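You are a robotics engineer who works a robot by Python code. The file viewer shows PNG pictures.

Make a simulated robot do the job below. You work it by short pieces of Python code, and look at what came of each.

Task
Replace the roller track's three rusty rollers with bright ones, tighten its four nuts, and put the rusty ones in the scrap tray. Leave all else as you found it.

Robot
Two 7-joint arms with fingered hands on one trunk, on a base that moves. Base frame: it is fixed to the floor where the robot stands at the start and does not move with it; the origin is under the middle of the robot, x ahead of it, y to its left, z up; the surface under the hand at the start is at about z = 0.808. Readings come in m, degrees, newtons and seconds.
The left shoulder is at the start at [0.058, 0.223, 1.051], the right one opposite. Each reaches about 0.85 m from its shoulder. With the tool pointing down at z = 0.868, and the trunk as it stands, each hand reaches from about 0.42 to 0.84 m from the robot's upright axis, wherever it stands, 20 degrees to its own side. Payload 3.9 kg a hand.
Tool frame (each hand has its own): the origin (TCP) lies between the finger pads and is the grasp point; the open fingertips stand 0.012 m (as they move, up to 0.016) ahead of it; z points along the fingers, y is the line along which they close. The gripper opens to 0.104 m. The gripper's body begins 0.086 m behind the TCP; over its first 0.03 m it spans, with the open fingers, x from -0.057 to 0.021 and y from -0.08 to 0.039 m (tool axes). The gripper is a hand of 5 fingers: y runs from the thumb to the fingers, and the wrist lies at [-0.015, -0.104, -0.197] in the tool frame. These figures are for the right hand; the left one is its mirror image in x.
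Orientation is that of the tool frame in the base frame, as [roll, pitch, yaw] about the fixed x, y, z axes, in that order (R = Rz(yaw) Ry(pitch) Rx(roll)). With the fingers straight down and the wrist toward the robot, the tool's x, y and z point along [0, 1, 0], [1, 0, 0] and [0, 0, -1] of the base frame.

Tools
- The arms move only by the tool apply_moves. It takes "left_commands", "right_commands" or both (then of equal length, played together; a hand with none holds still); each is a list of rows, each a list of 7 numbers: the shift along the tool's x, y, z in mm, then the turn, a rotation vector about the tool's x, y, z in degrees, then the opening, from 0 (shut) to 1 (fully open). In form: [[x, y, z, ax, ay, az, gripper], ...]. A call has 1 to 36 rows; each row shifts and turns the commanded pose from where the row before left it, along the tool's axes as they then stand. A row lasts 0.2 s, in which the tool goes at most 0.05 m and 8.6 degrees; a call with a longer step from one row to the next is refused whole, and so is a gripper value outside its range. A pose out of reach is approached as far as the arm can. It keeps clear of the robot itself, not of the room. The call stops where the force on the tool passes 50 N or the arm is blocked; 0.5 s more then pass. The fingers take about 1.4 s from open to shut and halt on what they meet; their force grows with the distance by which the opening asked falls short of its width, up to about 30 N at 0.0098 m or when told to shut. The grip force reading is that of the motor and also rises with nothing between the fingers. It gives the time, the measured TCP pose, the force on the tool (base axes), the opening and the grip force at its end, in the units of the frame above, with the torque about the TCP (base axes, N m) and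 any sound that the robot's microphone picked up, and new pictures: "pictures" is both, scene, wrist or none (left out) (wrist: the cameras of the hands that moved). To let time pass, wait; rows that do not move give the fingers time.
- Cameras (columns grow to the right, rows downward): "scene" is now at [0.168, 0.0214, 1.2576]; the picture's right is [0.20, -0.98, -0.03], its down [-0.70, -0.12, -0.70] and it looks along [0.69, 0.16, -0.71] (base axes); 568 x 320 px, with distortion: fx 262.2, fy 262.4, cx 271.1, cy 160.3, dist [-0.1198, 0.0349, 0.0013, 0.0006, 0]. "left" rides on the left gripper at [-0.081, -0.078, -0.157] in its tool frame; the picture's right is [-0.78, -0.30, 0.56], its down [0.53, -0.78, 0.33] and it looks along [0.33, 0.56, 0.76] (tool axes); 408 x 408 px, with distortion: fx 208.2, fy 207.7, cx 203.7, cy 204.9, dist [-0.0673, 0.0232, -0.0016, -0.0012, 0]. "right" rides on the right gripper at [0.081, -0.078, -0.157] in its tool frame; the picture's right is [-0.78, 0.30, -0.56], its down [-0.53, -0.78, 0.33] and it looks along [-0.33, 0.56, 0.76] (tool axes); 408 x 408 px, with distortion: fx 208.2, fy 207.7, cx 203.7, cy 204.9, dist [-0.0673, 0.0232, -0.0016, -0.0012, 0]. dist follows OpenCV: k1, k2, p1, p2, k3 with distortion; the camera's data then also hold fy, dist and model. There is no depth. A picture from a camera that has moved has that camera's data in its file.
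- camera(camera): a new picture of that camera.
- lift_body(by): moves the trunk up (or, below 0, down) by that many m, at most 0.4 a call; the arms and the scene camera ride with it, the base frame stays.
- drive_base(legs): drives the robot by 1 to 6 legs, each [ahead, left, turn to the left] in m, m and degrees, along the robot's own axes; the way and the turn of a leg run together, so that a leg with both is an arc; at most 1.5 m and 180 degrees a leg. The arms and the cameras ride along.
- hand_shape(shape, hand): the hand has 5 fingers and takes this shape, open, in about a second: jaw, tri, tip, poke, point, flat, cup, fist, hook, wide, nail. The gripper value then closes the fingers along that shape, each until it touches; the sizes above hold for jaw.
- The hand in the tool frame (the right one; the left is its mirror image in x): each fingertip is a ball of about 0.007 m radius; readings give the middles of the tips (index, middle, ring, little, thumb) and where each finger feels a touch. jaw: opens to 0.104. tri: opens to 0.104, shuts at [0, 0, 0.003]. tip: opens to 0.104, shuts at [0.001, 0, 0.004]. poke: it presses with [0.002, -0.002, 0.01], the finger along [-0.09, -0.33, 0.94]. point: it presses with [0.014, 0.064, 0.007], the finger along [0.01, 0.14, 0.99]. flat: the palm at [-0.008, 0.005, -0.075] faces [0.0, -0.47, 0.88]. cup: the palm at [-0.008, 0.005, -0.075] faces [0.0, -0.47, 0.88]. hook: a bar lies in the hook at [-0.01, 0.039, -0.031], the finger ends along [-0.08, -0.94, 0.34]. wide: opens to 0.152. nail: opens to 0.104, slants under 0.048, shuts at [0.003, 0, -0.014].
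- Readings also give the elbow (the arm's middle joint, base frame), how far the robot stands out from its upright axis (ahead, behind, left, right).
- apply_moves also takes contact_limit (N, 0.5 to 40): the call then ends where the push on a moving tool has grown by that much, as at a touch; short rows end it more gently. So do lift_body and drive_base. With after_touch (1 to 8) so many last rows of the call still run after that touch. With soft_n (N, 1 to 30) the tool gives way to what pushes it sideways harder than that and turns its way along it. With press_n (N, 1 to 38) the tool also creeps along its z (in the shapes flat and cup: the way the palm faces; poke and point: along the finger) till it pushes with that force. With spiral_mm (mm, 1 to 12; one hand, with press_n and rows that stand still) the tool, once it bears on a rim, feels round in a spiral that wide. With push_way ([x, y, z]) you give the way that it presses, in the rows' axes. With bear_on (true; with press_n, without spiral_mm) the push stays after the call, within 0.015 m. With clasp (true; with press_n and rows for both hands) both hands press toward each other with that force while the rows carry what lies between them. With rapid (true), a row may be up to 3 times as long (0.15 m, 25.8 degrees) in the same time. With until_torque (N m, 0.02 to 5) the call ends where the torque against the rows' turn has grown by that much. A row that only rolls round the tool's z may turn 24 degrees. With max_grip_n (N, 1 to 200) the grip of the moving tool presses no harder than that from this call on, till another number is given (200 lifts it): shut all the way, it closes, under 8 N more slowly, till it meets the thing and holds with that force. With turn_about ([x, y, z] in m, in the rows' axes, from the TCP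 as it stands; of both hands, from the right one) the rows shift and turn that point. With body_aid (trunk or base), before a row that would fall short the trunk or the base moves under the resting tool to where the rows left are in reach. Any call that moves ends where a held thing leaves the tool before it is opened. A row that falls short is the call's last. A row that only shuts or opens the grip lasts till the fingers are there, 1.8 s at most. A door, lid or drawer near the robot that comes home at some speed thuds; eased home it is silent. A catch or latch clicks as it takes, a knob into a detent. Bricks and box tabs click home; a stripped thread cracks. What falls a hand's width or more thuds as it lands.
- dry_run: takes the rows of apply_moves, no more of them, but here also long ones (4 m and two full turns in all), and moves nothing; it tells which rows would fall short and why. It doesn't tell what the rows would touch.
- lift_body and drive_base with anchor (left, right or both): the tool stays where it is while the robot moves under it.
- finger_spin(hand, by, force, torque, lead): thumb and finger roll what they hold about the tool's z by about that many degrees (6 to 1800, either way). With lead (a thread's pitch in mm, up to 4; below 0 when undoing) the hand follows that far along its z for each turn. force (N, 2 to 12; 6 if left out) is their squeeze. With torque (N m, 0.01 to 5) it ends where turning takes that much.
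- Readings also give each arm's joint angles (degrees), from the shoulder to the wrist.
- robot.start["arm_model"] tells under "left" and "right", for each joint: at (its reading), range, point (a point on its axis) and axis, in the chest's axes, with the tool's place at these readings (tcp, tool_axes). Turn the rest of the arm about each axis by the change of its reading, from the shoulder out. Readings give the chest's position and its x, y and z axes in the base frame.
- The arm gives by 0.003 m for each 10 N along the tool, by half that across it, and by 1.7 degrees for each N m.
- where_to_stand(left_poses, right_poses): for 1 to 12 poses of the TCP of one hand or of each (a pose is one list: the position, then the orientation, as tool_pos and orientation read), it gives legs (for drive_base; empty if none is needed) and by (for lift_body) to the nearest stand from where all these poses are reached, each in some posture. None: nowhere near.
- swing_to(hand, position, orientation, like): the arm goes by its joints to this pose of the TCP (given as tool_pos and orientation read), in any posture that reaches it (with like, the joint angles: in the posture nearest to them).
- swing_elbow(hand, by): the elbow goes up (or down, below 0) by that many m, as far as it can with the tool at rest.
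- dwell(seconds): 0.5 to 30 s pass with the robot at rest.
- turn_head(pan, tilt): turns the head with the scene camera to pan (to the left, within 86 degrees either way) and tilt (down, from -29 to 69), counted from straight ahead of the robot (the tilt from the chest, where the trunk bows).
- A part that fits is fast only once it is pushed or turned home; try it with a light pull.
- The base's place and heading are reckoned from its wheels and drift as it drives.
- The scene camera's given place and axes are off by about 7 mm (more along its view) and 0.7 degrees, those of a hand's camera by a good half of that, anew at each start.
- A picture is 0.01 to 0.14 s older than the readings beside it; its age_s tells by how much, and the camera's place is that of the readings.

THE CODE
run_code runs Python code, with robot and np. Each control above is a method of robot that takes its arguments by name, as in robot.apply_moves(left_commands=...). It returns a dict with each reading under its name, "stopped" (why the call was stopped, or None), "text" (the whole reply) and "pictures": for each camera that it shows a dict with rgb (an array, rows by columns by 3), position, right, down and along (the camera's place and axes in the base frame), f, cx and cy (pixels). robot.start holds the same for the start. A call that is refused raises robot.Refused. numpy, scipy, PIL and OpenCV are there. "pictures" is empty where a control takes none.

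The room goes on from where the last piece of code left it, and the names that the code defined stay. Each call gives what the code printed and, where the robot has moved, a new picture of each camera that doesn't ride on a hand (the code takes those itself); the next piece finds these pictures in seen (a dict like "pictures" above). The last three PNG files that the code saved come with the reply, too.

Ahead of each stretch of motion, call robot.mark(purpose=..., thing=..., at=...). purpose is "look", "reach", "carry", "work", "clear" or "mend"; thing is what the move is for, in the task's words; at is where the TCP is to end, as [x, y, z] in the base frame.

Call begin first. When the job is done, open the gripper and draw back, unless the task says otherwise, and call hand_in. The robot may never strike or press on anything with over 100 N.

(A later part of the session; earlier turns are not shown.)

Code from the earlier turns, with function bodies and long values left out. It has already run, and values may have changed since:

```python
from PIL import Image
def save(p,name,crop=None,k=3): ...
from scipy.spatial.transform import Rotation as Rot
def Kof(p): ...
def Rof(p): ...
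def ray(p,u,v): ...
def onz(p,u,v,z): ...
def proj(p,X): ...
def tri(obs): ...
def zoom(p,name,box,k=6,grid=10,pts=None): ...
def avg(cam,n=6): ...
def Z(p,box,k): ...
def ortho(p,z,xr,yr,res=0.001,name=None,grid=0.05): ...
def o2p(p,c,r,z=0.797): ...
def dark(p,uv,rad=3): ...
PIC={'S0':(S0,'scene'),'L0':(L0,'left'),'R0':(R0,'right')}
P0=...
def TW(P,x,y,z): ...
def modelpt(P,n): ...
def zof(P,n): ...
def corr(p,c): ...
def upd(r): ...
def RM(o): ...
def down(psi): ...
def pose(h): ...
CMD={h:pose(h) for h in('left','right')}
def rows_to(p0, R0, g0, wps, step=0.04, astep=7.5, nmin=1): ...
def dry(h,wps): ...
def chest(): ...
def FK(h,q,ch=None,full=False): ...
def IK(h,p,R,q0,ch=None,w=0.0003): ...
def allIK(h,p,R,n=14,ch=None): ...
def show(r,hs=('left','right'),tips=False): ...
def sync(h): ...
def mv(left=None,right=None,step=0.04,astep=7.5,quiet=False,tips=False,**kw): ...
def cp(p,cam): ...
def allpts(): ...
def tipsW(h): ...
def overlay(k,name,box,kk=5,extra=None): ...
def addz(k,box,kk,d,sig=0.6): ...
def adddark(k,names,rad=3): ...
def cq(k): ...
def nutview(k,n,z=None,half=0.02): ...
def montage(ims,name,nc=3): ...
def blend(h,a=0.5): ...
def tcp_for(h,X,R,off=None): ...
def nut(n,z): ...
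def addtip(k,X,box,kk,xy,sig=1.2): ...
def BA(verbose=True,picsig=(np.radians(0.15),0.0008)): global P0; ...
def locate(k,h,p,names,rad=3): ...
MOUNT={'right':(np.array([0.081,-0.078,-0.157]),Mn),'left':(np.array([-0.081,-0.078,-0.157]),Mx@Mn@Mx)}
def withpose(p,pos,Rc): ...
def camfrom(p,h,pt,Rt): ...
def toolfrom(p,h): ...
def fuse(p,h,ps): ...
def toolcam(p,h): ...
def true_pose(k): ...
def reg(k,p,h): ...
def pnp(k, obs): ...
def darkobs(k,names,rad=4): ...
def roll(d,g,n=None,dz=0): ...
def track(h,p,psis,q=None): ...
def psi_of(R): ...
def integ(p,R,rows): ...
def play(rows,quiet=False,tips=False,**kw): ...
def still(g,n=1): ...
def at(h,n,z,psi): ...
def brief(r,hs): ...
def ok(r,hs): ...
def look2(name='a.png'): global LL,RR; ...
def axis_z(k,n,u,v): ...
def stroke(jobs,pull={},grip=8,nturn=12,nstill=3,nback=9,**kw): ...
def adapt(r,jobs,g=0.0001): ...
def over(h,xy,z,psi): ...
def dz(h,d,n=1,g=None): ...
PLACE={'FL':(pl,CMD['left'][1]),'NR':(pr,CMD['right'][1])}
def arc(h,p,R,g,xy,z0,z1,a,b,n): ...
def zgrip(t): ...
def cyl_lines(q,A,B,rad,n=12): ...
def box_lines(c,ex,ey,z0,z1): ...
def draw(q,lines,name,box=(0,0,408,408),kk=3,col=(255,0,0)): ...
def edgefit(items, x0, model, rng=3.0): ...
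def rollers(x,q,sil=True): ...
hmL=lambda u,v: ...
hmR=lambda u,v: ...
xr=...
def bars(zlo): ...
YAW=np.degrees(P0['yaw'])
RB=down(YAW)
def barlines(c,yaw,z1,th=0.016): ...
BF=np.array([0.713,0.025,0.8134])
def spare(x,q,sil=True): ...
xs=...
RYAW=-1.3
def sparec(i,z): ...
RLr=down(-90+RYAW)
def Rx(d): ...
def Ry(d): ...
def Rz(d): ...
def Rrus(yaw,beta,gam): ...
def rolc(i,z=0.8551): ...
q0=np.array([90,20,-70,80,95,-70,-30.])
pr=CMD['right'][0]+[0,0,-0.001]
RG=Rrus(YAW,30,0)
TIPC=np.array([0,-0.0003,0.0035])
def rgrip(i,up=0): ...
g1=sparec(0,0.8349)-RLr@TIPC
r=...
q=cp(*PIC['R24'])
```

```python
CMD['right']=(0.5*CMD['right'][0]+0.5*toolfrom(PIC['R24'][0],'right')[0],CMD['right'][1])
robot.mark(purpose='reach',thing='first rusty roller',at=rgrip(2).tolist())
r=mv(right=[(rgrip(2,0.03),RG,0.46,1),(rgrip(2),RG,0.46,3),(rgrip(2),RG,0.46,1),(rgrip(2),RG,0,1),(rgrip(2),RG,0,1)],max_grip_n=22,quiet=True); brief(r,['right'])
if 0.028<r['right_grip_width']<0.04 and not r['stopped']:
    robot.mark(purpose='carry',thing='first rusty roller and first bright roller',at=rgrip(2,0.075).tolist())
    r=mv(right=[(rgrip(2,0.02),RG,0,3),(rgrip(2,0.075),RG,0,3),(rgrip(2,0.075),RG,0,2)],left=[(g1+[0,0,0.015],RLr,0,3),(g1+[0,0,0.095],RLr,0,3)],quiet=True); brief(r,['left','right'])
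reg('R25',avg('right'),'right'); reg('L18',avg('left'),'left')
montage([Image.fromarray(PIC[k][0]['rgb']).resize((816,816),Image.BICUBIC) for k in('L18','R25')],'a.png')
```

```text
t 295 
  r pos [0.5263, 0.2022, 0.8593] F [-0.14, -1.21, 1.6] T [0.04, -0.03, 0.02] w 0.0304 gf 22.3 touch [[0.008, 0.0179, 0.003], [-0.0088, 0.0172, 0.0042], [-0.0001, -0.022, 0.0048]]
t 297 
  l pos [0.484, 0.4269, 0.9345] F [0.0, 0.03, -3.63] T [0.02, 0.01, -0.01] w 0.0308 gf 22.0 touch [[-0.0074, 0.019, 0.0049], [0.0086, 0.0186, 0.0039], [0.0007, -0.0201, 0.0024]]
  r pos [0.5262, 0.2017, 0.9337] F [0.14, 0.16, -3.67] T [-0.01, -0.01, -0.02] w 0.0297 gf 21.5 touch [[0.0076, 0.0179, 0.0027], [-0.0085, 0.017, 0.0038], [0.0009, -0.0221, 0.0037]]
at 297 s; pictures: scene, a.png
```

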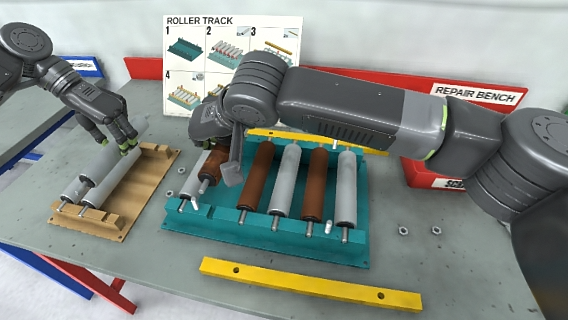

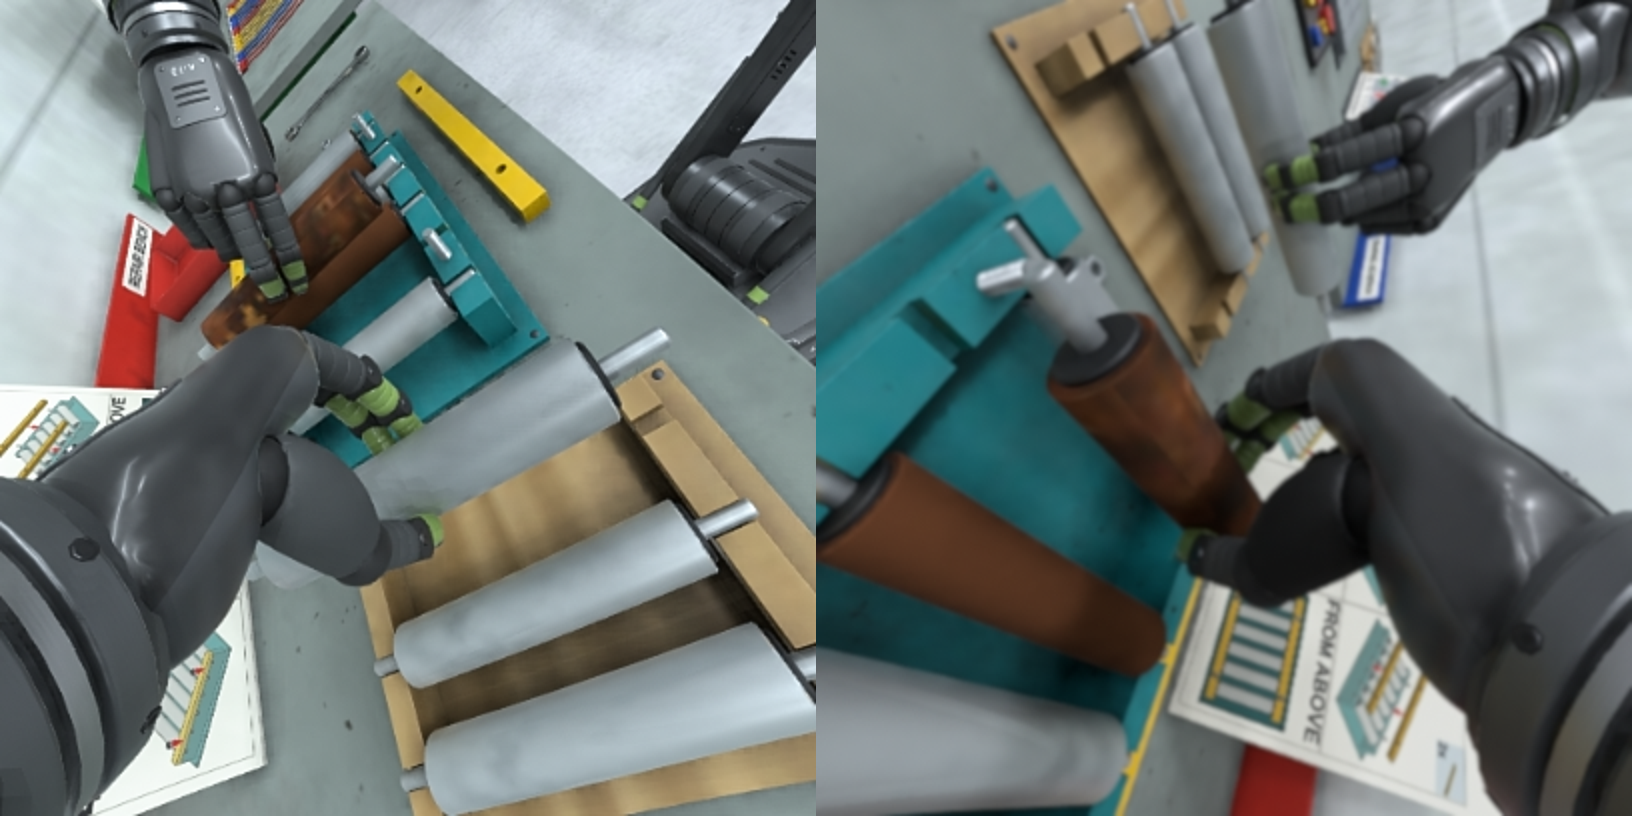

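```python
RLt=down(-90+YAW)
def lgrip(i,up=0): return rolc(i,0.8551+up)-RLt@TIPC
def trayp(y,gam,up=0):
    R=Rrus(3,30,gam); return np.array([0.735-0.05*(y+0.36),y,0.8235+up])-R@TIPC,R
pT,RT=trayp(-0.358,18,0.045)
robot.mark(purpose='carry',thing='first rusty roller and first bright roller',at=pT.tolist())
r=mv(right=[((0.60,-0.10,0.935),Rrus(0,30,8),0,8),(pT+[-0.005,0.02,0.05],RT,0,7),(pT,RT,0,3)],
     left=[(CMD['left'][0],None,0,2),(lgrip(2,0.072)+[0,0.01,0],RLt,0,9),(lgrip(2,0.03),RLt,0,4),(lgrip(2,0.03),RLt,0,4)],quiet=True); brief(r,['left','right'])
reg('R26',avg('right'),'right'); reg('L19',avg('left'),'left')
print(pnp('L19',darkobs('L19',['G','H','I','hnr','hfl','hnl'],3)),true_pose('L19')[0],CMD['left'][0])
q=cq('L19'); draw(q,rollers(xr,q,False),'a.png'); save(PIC['R26'][0],'b.png',k=2)
```

```text
t 302 
  l pos [0.5297, 0.1988, 0.8878] F None T [-0.01, -0.01, 0.01] w 0.0308 gf 22.4 touch [[-0.0086, 0.0188, 0.0043], [0.0081, 0.0187, 0.0039], [0.0002, -0.0212, 0.003]]
  r pos [0.7328, -0.3559, 0.8737] F None T [-0.01, -0.01, -0.01] w 0.0287 gf 21.8 touch [[0.0083, 0.0178, 0.0043], [-0.0086, 0.0176, 0.0056], [-0.0004, -0.0208, 0.0036]]
[[0.3, -0.2], [-0.2, 0.1], [-0.2, 0.1]] [0.5304 0.1995 0.8888] [0.529  0.201  0.8886]
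at 302 s; pictures: scene, a.png, b.png
```

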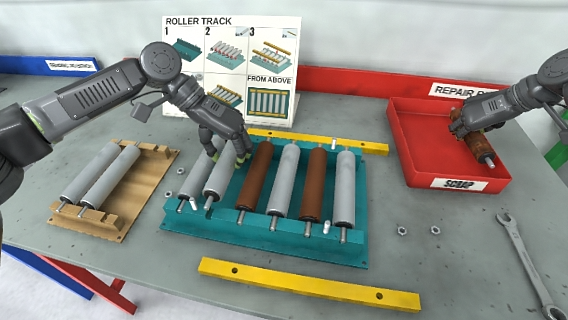

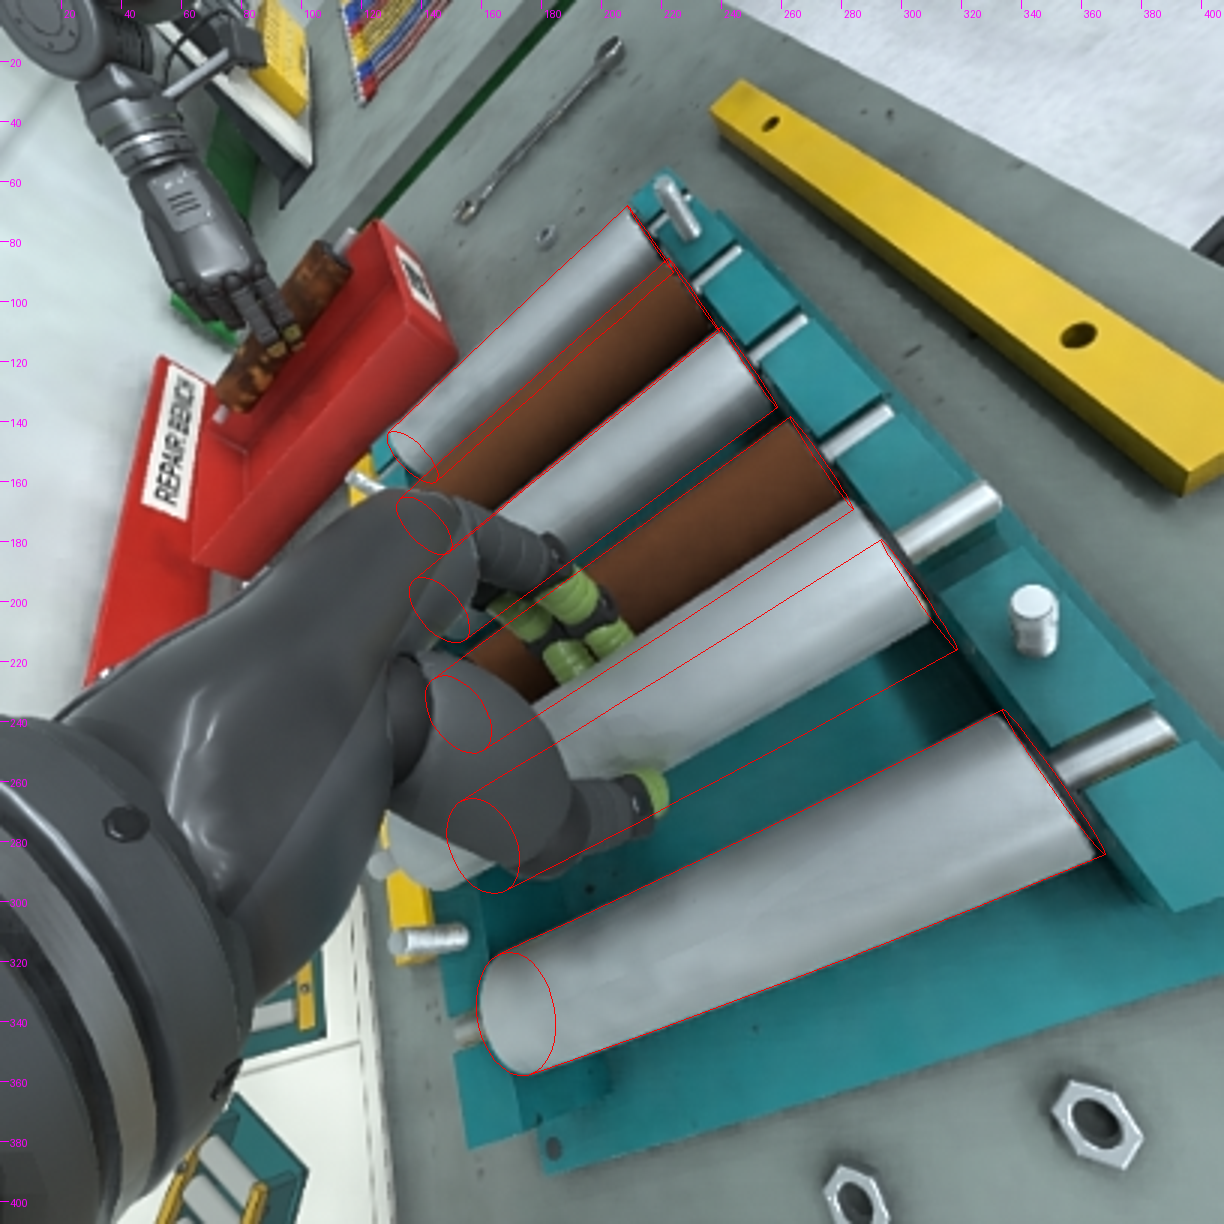

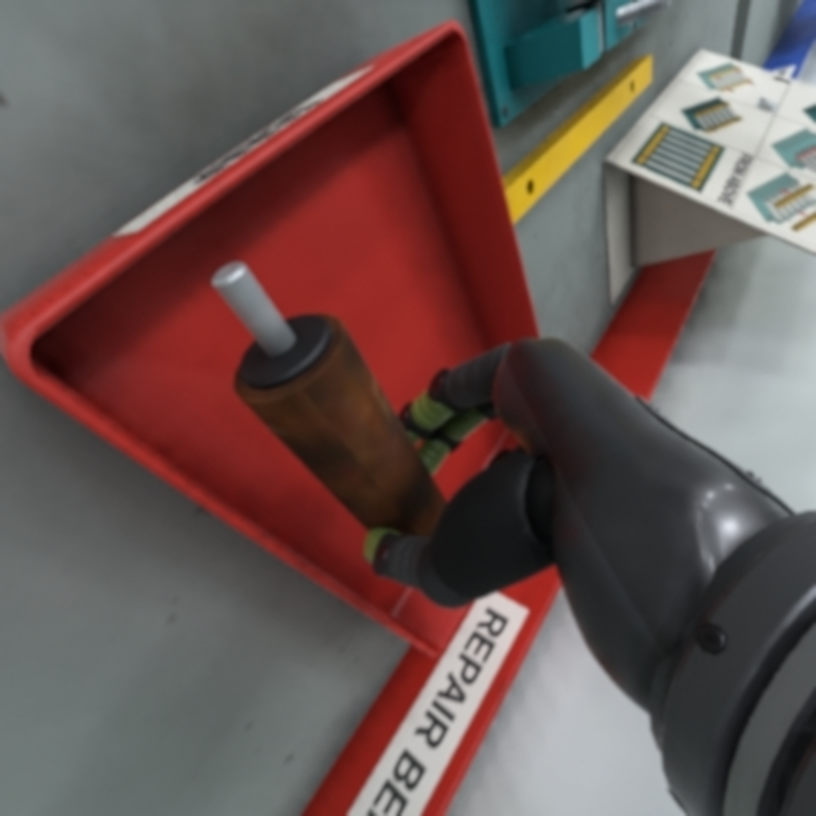

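```python
q=cp(*PIC['R26']); print('rim inner',onz(q,110,101,0.855),onz(q,16,177,0.855),onz(q,110,240,0.855),onz(q,207,311,0.855))
def heldrol(x,q,sil=True):
    cx,cy,cz,yaw,pit=x; d=np.array([np.cos(yaw),np.sin(yaw),pit]); c=np.array([cx,cy,cz])
    if sil: return cyl_lines(q,c-d*0.088,c-d*0.022,0.02,16)[:2]+cyl_lines(q,c-d*0.116,c-d*0.100,0.0045,5)[:2]+[cyl_lines(q,c+d*0.075,c+d*0.088,0.02,4)[0]][:0]
    return cyl_lines(q,c-d*0.093,c+d*0.093,0.02)+cyl_lines(q,c-d*0.122,c+d*0.122,0.0045)
q=cq('L19'); c=rolc(2,0.8551+0.03)
p,R=true_pose('L19'); p17,R17=true_pose('L17'); cin=R17.T@(sparec(0,0.8349)-p17); din=R17.T@np.array([np.cos(-0.021),np.sin(-0.021),0])
cw=p+R@cin; dw=R@din; print('in hand',cin,din,'world',cw,dw,'want',c,P0['yaw'])
Ls=heldrol([*cw,np.arctan2(dw[1],dw[0]),dw[2]],q,False)+sum([heldrol([*rolc(i),P0['yaw'],0],q,False)[4:] for i in(1,3,4)],[])
draw(q,Ls,'a.png',(260,120,408,270),8); draw(q,Ls,'b.png',(110,240,200,370),8)
```

```text
rim inner [ 0.6031 -0.3438  0.855 ] [ 0.6076 -0.4093  0.855 ] [ 0.6719 -0.4023  0.855 ] [ 0.8492 -0.3921  0.855 ]
in hand [ 0.0004 -0.0009  0.0037] [1.     0.0032 0.0035] world [0.5309 0.2004 0.8851] [ 0.9998 -0.0213 -0.0013] want [0.529  0.2013 0.8851] -0.024956652243034404
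at 302 s; pictures: a.png, b.png
```

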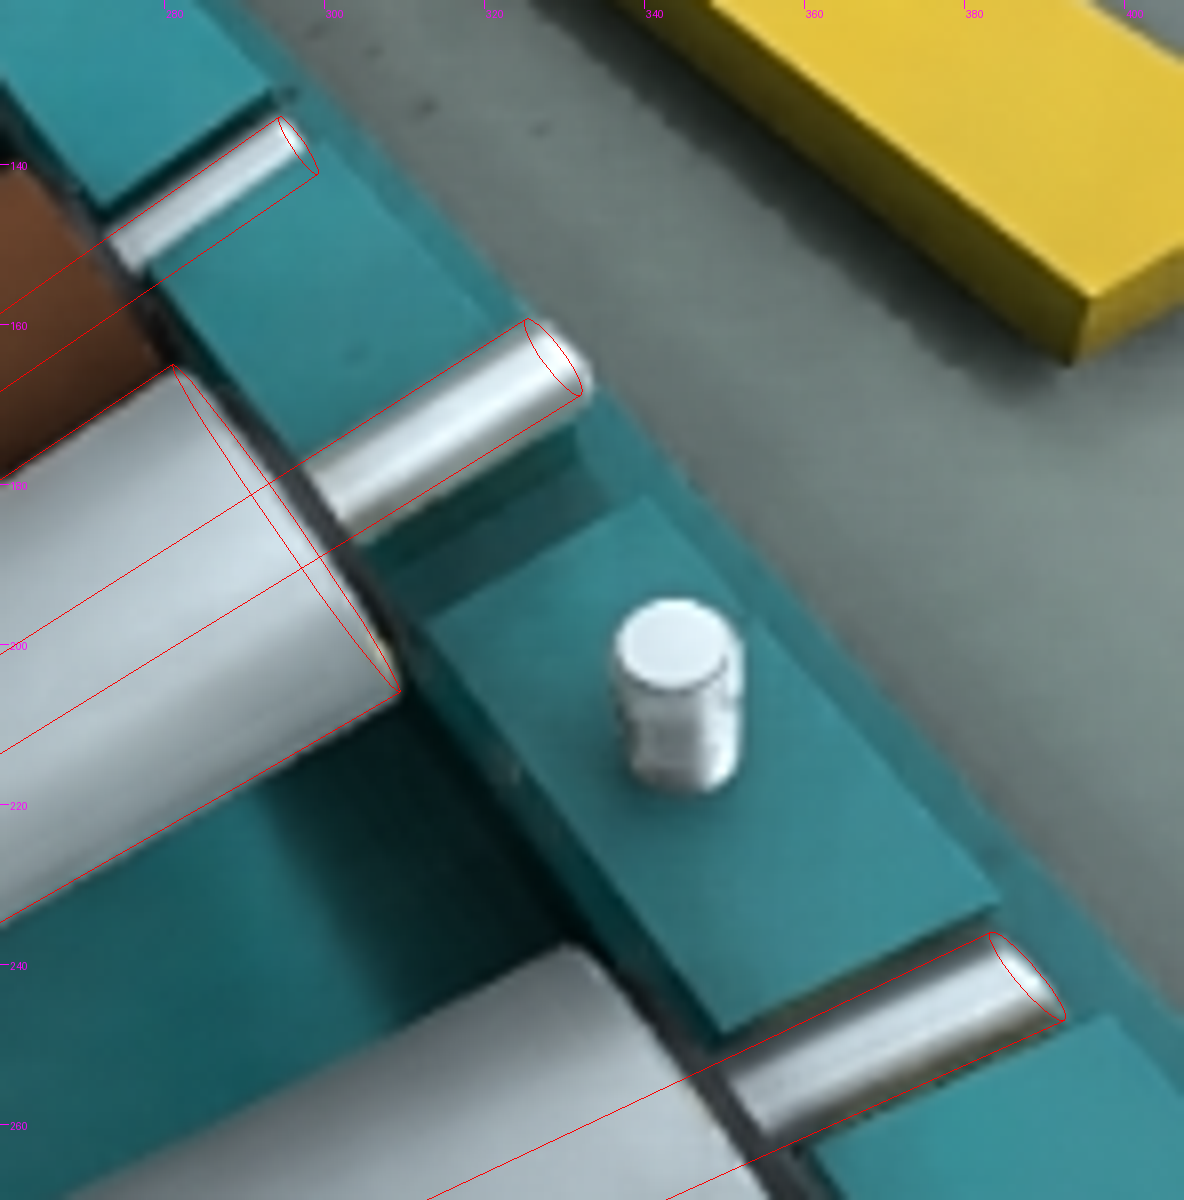

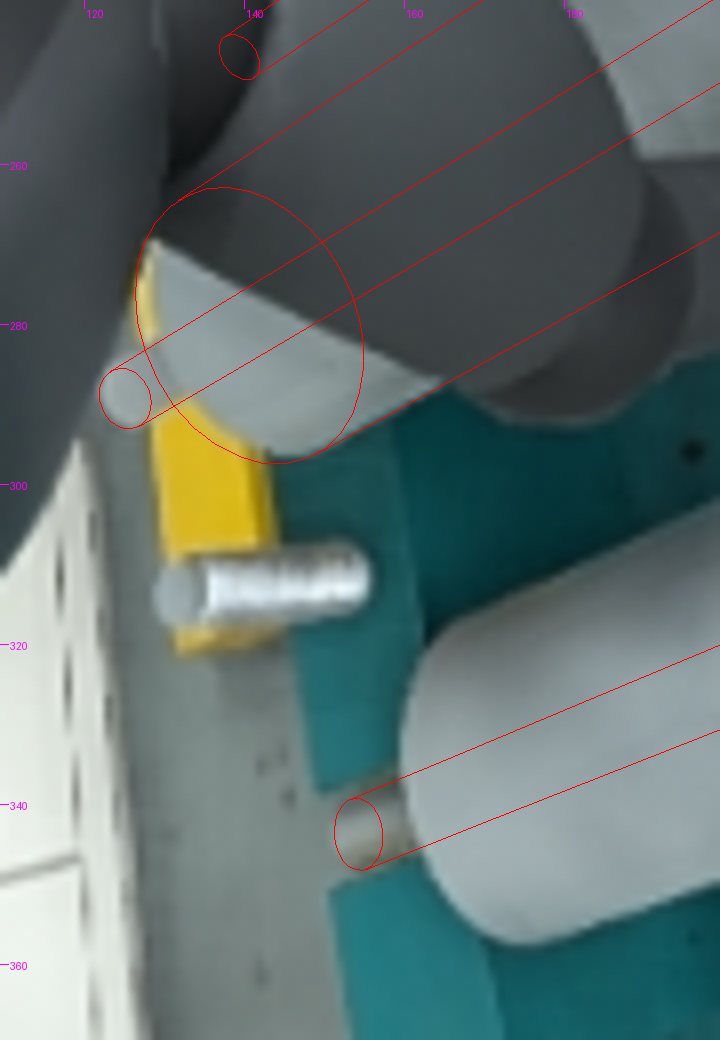

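```python
pl=CMD['left'][0]+[-0.001,0.0006,0]; pT0,RT=trayp(-0.358,18,0); pT0=pT0+[0.003,0,0]
robot.mark(purpose='carry',thing='first bright roller and first rusty roller',at=(pl-[0,0,0.03]).tolist())
r=mv(left=[(pl-[0,0,0.005],None,0,1),(pl-[0,0,0.034],None,0,8)],right=[(pT0+[0,0,0.008],RT,0,9)],contact_limit=4,quiet=True); brief(r,['left','right']); print(r['left_contact_force'],pl[2]-0.03)
CMD['right']=(CMD['right'][0],RT)
r=mv(right=[(pT0+[0,0,-0.008],RT,0,6)],contact_limit=3.5,quiet=True); brief(r,['right']); print(r['right_contact_force'],pT0)
reg('R27',avg('right'),'right'); reg('L20',avg('left'),'left')
print(pnp('L20',darkobs('L20',['G','H','I','hnr','hfl','hnl'],3)),true_pose('L20')[0])
q=cq('L20'); draw(q,heldrol([*rolc(2),P0['yaw'],0],q,False),'a.png'); save(PIC['R27'][0],'b.png',k=2)
```

```text
t 304 stopped in row 9 (left hand): the force on the tool changed by as much as was asked; the commanded pose now lies on the row's line, as far along as the tool got
  l pos [0.529, 0.2012, 0.8588] F None T [-0.09, 0.0, 0.01] w 0.0308 gf 22.0 touch [[-0.0077, 0.0188, 0.0043], [0.0095, 0.0195, 0.0043], [0.0008, -0.0208, 0.003]]
  r pos [0.7349, -0.3554, 0.8379] F None T [0.0, 0.04, 0.03] w 0.0285 gf 21.9 touch [[0.0074, 0.0172, 0.0036], [-0.0093, 0.0168, 0.0052], [-0.0005, -0.0219, 0.0038]]
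[-1.8, 0.7, -0.4] 0.8585999999999999
t 306 stopped in row 5 (right hand): the force on the tool changed by as much as was asked; the commanded pose now lies on the row's line, as far along as the tool got
  r pos [0.7367, -0.3567, 0.8278] F None T [0.01, -0.01, -0.01] w 0.0286 gf 22.1 touch [[0.0073, 0.0185, 0.0041], [-0.0085, 0.0177, 0.0043], [-0.0001, -0.0208, 0.0037]]
[-0.8, 0.9, -4.7] [ 0.7361 -0.3569  0.8263]
[[0.4, -0.2], [-0.2, 0.2], [-0.1, 0.1]] [0.5283 0.2014 0.8599]
at 306 s; pictures: scene, a.png, b.png
```

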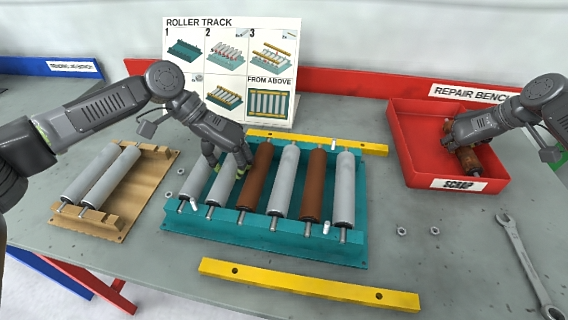

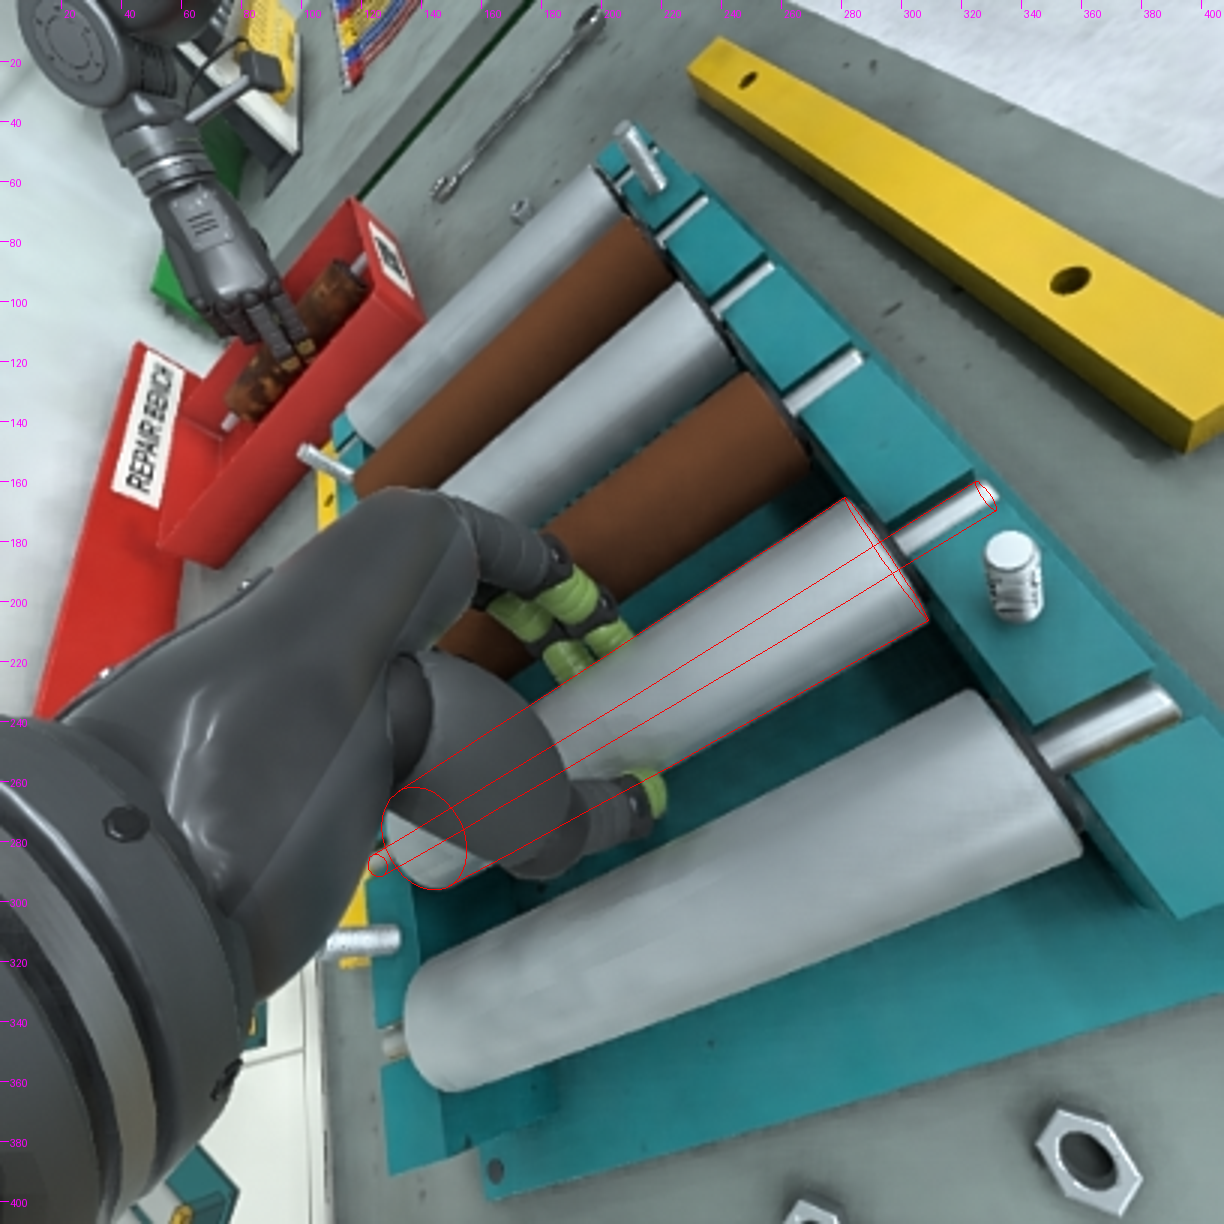

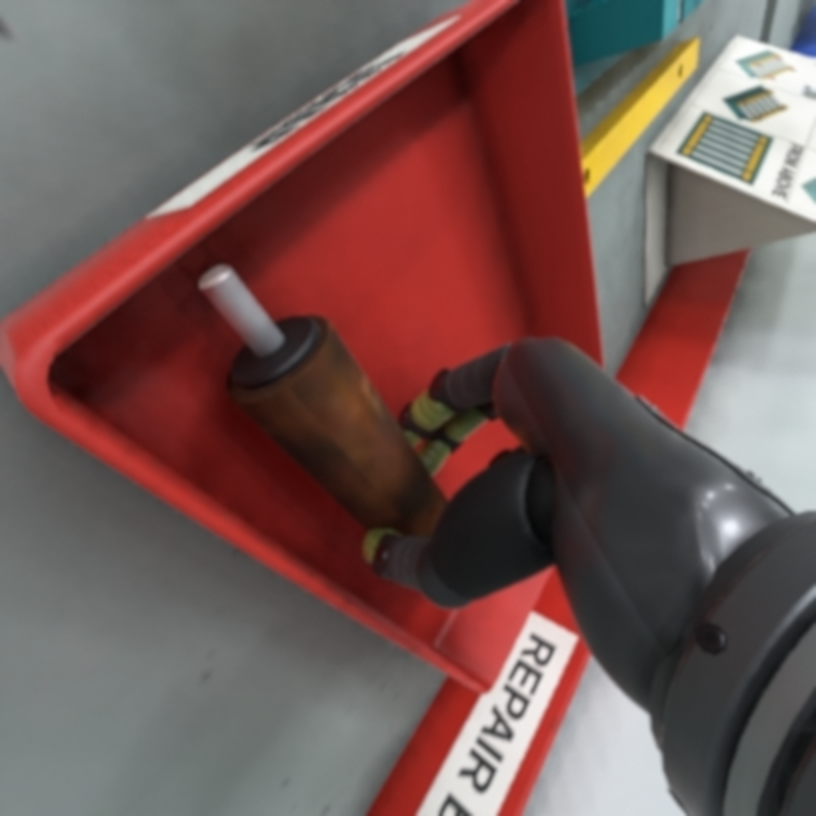

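```python
def release_and_next(i_rust,i_spare,RT):
    pl=CMD['left'][0]; pr=CMD['right'][0]+[0,0,-0.001]; g=sparec(i_spare,0.8349)-RLr@TIPC
    robot.mark(purpose='reach',thing='next rusty roller and next bright roller',at=rgrip(i_rust,0.045).tolist())
    return mv(left=[(pl,None,0,1),(pl,None,0.47,1),(pl+[0,0,0.03],None,0.47,2),(pl+[-0.003,0.02,0.06],None,0.47,1),(g+[0,-0.02,0.075],RLr,0.47,8),(g+[0,0,0.045],RLr,0.47,2)],
      right=[(pr,None,0,1),(pr,None,0.47,1),(pr+[0,0.002,0.03],None,0.47,2),(pr+[-0.01,0.015,0.085],None,0.47,2),(rgrip(i_rust,0.075)+[0.01,-0.03,0],RG,0.47,6),(rgrip(i_rust,0.045),RG,0.47,2)],quiet=True)
r=release_and_next(3,1,RT); brief(r,['left','right'])
def check_hover(kl,kr):
    reg(kr,avg('right'),'right'); reg(kl,avg('left'),'left')
    print(pnp(kl,darkobs(kl,['D','E','F','rfr','rnr','hfl','hnl','rnl'],3)),true_pose(kl)[0],CMD['left'][0]); print(pnp(kr,darkobs(kr,['hnl','rnr','G','H','I'],3)),true_pose(kr)[0],CMD['right'][0])
    montage([draw(cq(kl),spare(xs,cq(kl),False),None,kk=2),draw(cq(kr),rollers(xr,cq(kr),False),None,kk=2)],'a.png')
check_hover('L21','R28')
```

```text
t 312 
  l pos [0.4847, 0.4894, 0.8825] F None T [-0.01, 0.0, -0.02] w 0.0494 gf 0.1 touch []
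  r pos [0.5269, 0.1399, 0.9032] F None T [0.03, -0.03, -0.01] w 0.0497 gf 0.0 touch []
[[-0.0, 0.4], [0.0, -0.5], [0.1, 0.7], [-0.1, -0.6]] [0.4852 0.4895 0.8831] [0.4859 0.4893 0.8834]
[[0.1, -0.1]] [0.5257 0.1409 0.9028] [0.5257 0.1395 0.9031]
at 312 s; pictures: scene, a.png
```

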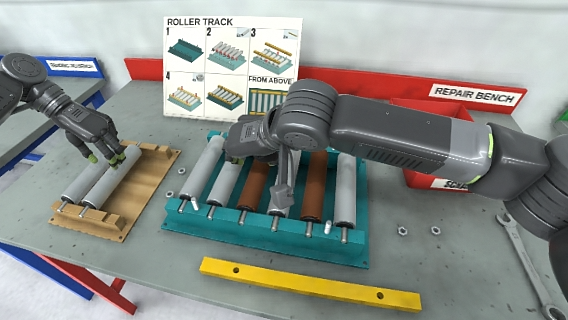

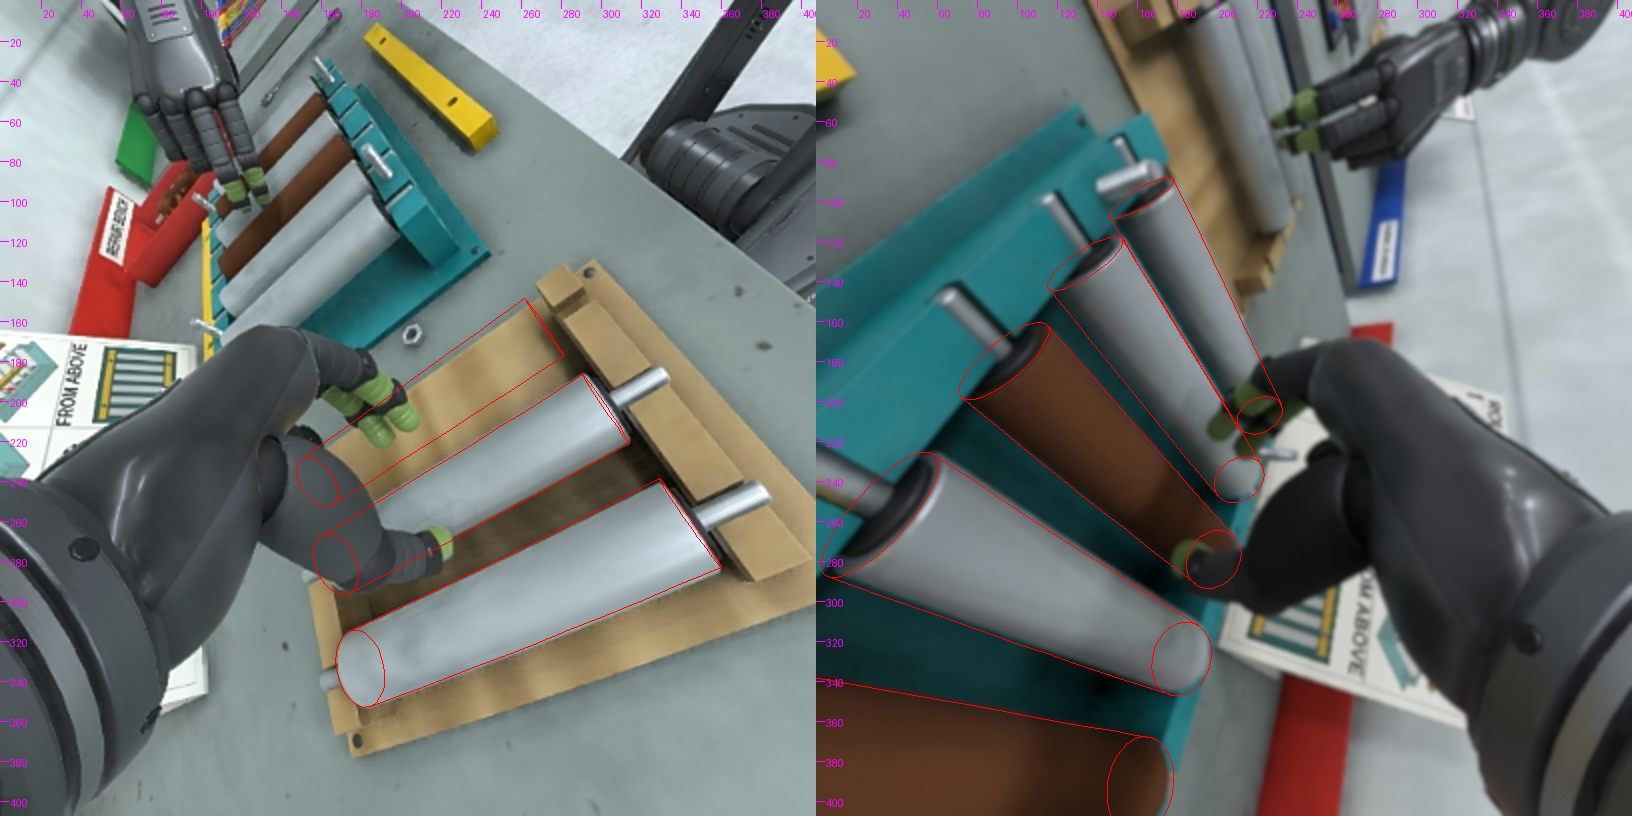

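```python
def grip_and_carry(i_rust,i_spare,y,gam,kl,kr):
    CMD['left']=(true_pose(kl)[0],CMD['left'][1]); CMD['right']=(0.5*true_pose(kr)[0]+0.5*CMD['right'][0],CMD['right'][1])
    g=sparec(i_spare,0.8349)-RLr@TIPC; i=i_rust
    robot.mark(purpose='reach',thing='rusty roller and bright roller',at=rgrip(i).tolist())
    r=mv(right=[(rgrip(i,0.03),RG,0.46,1),(rgrip(i),RG,0.46,3),(rgrip(i),RG,0.46,1),(rgrip(i),RG,0,1),(rgrip(i),RG,0,1)],left=[(g+[0,0,0.03],RLr,0.47,1),(g,RLr,0.47,3),(g,RLr,0.47,1),(g,RLr,0,1),(g,RLr,0,1)],max_grip_n=22,quiet=True); brief(r,['left','right'])
    if r['stopped'] or not all(0.026<r[h+'_grip_width']<0.04 for h in('left','right')): return False
    pT,RT=trayp(y,gam,0.05); pT=pT+[0.003,0,0]
    robot.mark(purpose='carry',thing='rusty roller and bright roller',at=pT.tolist())
    r=mv(right=[(rgrip(i,0.02),RG,0,3),(rgrip(i,0.075),RG,0,2),(0.5*rgrip(i,0.085)+0.5*(pT+[0,0,0.06]),Rrus(1,30,gam/2),0,6),(pT+[-0.005,0.02,0.045],RT,0,6),(pT,RT,0,3)],
         left=[(g+[0,0,0.015],RLr,0,3),(g+[0.003,-0.01,0.095],RLr,0,3),(lgrip(i,0.075)+[0,0.01,0],RLt,0,12),(lgrip(i,0.03),RLt,0,3)],quiet=True); brief(r,['left','right'])
    return not r['stopped']
def check_slot(i,kl,kr):
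    reg(kr,avg('right'),'right'); reg(kl,avg('left'),'left')
    print(pnp(kl,darkobs(kl,['G','H','I','hnr','hfl','hnl'],3)),true_pose(kl)[0],CMD['left'][0])
    q=cq(kl); p,R=true_pose(kl); cw=p+R@(cin+[-0.001,0,0]); dw=R@din; print('roller as held before',cw,dw,'want',rolc(i,0.8851))
    Ls=heldrol([*cw,np.arctan2(dw[1],dw[0]),dw[2]],q,False)+sum([heldrol([*rolc(j),P0['yaw'],0],q,False)[4:] for j in(i-1,i+1)],[])
    montage([draw(q,Ls,None,(110,240,200,370),6),draw(q,Ls,None,(260,120,408,270),6)],'a.png'); save(PIC[kr][0],'b.png',k=2); return cw
if grip_and_carry(3,1,-0.30,10,'L21','R28'): cw=check_slot(3,'L22','R29')
```

```text
t 315 
  l pos [0.4848, 0.4893, 0.8386] F [0.25, -0.28, -0.15] T [-0.02, 0.02, -0.02] w 0.0318 gf 21.7 touch [[-0.0073, 0.0199, 0.0043], [0.0093, 0.0193, 0.0043], [0.0002, -0.0196, 0.0025]]
  r pos [0.5266, 0.1384, 0.8588] F [-0.31, -0.85, 1.69] T [0.01, -0.05, -0.01] w 0.0318 gf 22.0 touch [[0.0088, 0.0195, 0.0035], [-0.0094, 0.0197, 0.006], [-0.0002, -0.0201, 0.0028]]
t 321 
  l pos [0.5286, 0.1401, 0.8892] F None T [-0.01, -0.03, 0.02] w 0.0305 gf 22.1 touch [[-0.0083, 0.019, 0.0045], [0.0077, 0.0186, 0.0039], [-0.0015, -0.0206, 0.0025]]
  r pos [0.7326, -0.3018, 0.8768] F None T [0.04, 0.02, 0.02] w 0.0302 gf 21.6 touch [[0.008, 0.0198, 0.004], [-0.0089, 0.0184, 0.0052], [-0.0013, -0.0199, 0.0027]]
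[[0.2, -0.3], [-0.3, 0.2]] [0.5277 0.139  0.889 ] [0.5274 0.1389 0.8886]
roller as held before [0.5272 0.14   0.8854] [ 0.9995 -0.0322 -0.0041] want [0.5274 0.1392 0.8851]
at 321 s; pictures: scene, a.png, b.png
```

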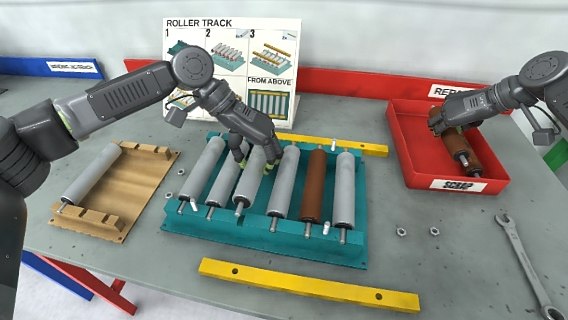

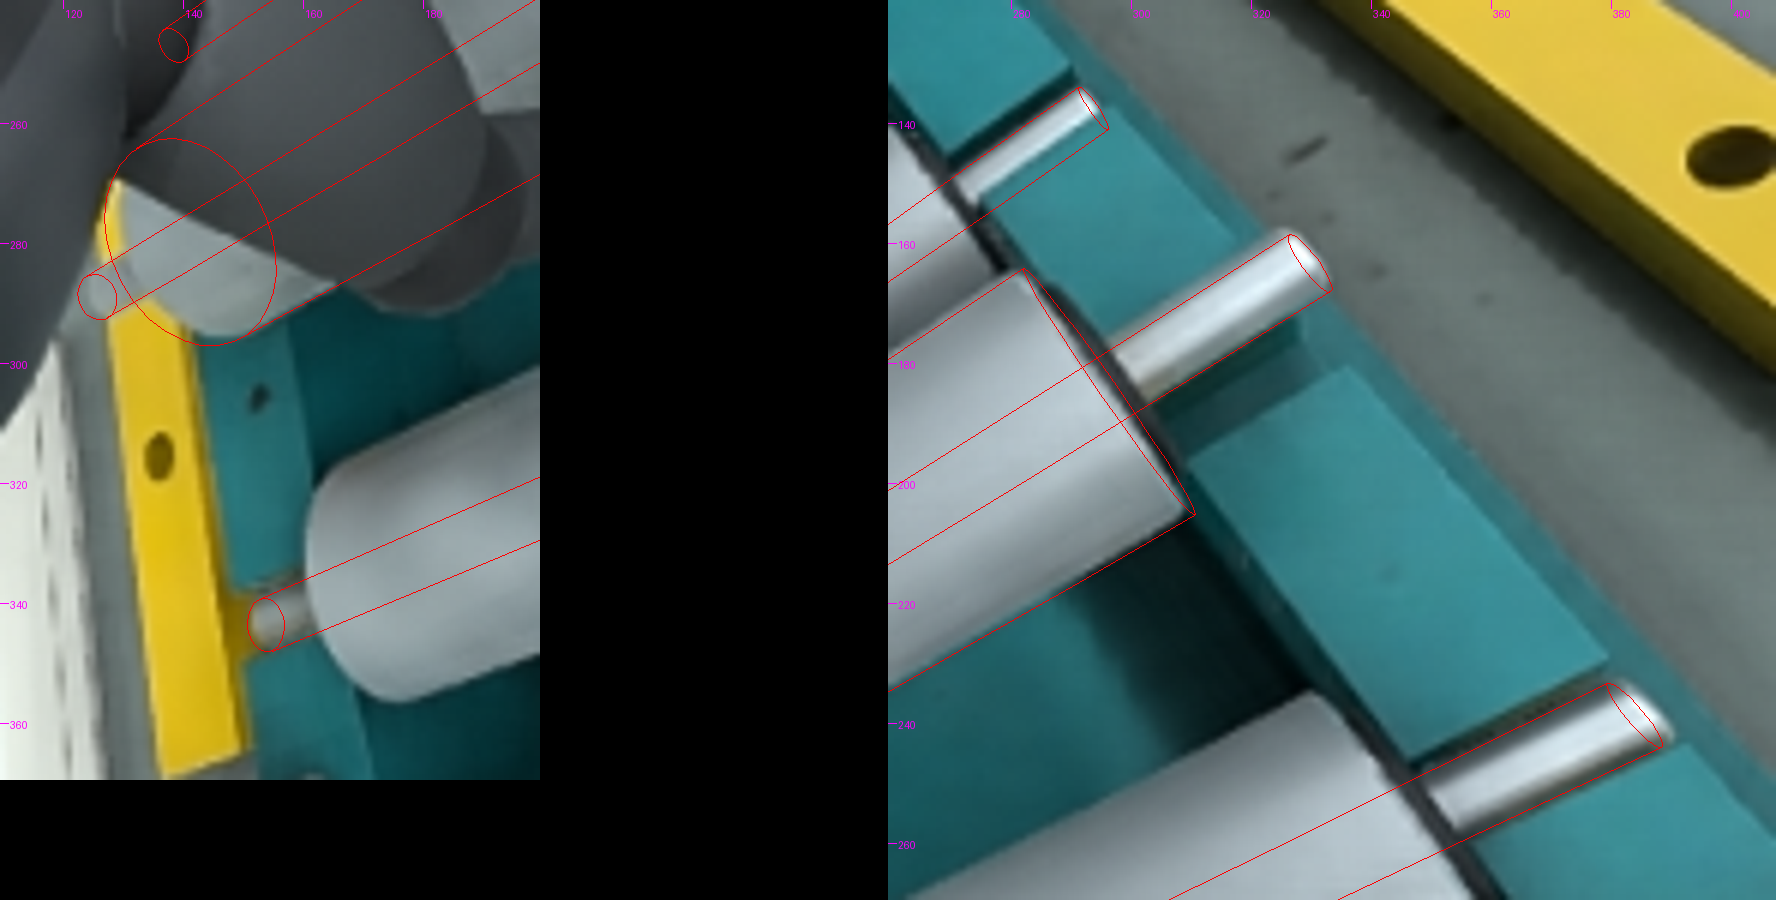

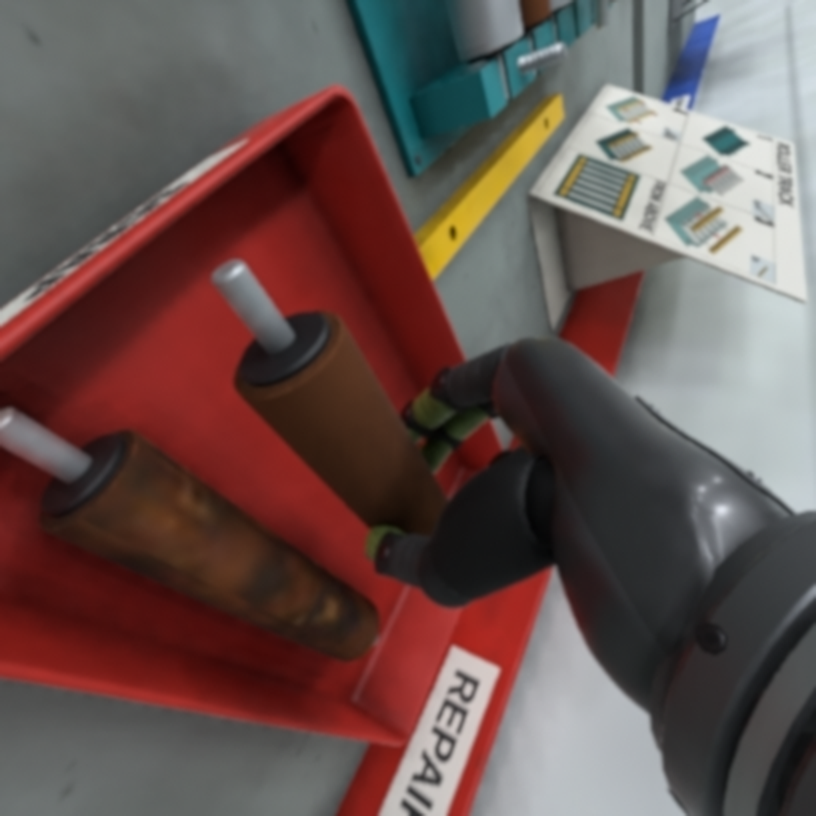

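```python
q=cp(*PIC['R29']); print('first rusty',onz(q,4,211,0.8235),onz(q,178,314,0.8235))
def seat_and_lay(i,y,gam,d,kl,kr):
    pl=CMD['left'][0]+[*d,0]; pT0,RT=trayp(y,gam,0); pT0=pT0+[0.003,0,0]
    robot.mark(purpose='carry',thing='bright roller and rusty roller',at=(pl-[0,0,0.03]).tolist())
    r=mv(left=[(pl-[0,0,0.005],None,0,1),(pl-[0,0,0.034],None,0,8)],right=[(pT0+[0,0,0.008],RT,0,9)],contact_limit=4,quiet=True); brief(r,['left','right']); print(r['left_contact_force'],pl[2]-0.03)
    CMD['right']=(CMD['right'][0],RT)
    if pose('right')[0][2]<pT0[2]+0.02:
        r=mv(right=[(pT0+[0,0,-0.006],RT,0,6)],contact_limit=3.5,quiet=True); brief(r,['right']); print(r['right_contact_force'],pT0)
    reg(kr,avg('right'),'right'); reg(kl,avg('left'),'left')
    print(pnp(kl,darkobs(kl,['G','H','I','hnr','hfl','hnl'],3)),true_pose(kl)[0])
    q=cq(kl); montage([draw(q,heldrol([*rolc(i),P0['yaw'],0],q,False),None,(100,110,400,410),3),Image.fromarray(PIC[kr][0]['rgb']).resize((816,816),Image.BICUBIC)],'a.png')
    return RT
RT=seat_and_lay(3,-0.301,10,(0,-0.0003),'L23','R30')
```

```text
first rusty [ 0.6206 -0.3665  0.8235] [ 0.8373 -0.3564  0.8235]
t 323 stopped in row 9 (left hand): the force on the tool changed by as much as was asked; the commanded pose now lies on the row's line, as far along as the tool got
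  l pos [0.5286, 0.1398, 0.8608] F None T [-0.03, -0.03, -0.04] w 0.0302 gf 22.3 touch [[-0.0092, 0.0189, 0.0038], [0.0075, 0.0191, 0.0042], [-0.0006, -0.0208, 0.0032]]
  r pos [0.733, -0.2998, 0.8389] F None T [0.01, 0.04, 0.01] w 0.0300 gf 21.8 touch [[0.008, 0.0193, 0.0037], [-0.0084, 0.0178, 0.0053], [0.0007, -0.0201, 0.0029]]
[-0.8, 2.8, -3.5] 0.8585999999999999
t 325 stopped in row 5 (right hand): the force on the tool changed by as much as was asked; the commanded pose now lies on the row's line, as far along as the tool got
  r pos [0.7341, -0.3009, 0.8279] F None T [0.04, -0.08, -0.03] w 0.0309 gf 21.3 touch [[0.0092, 0.0179, 0.0034], [-0.0081, 0.0177, 0.0034], [-0.0013, -0.0211, 0.0027]]
[0.9, 0.4, -3.6] [ 0.7333 -0.3003  0.8264]
[[0.3, -0.2], [-0.2, 0.3]] [0.5285 0.1391 0.8604]
at 325 s; pictures: scene, a.png
```

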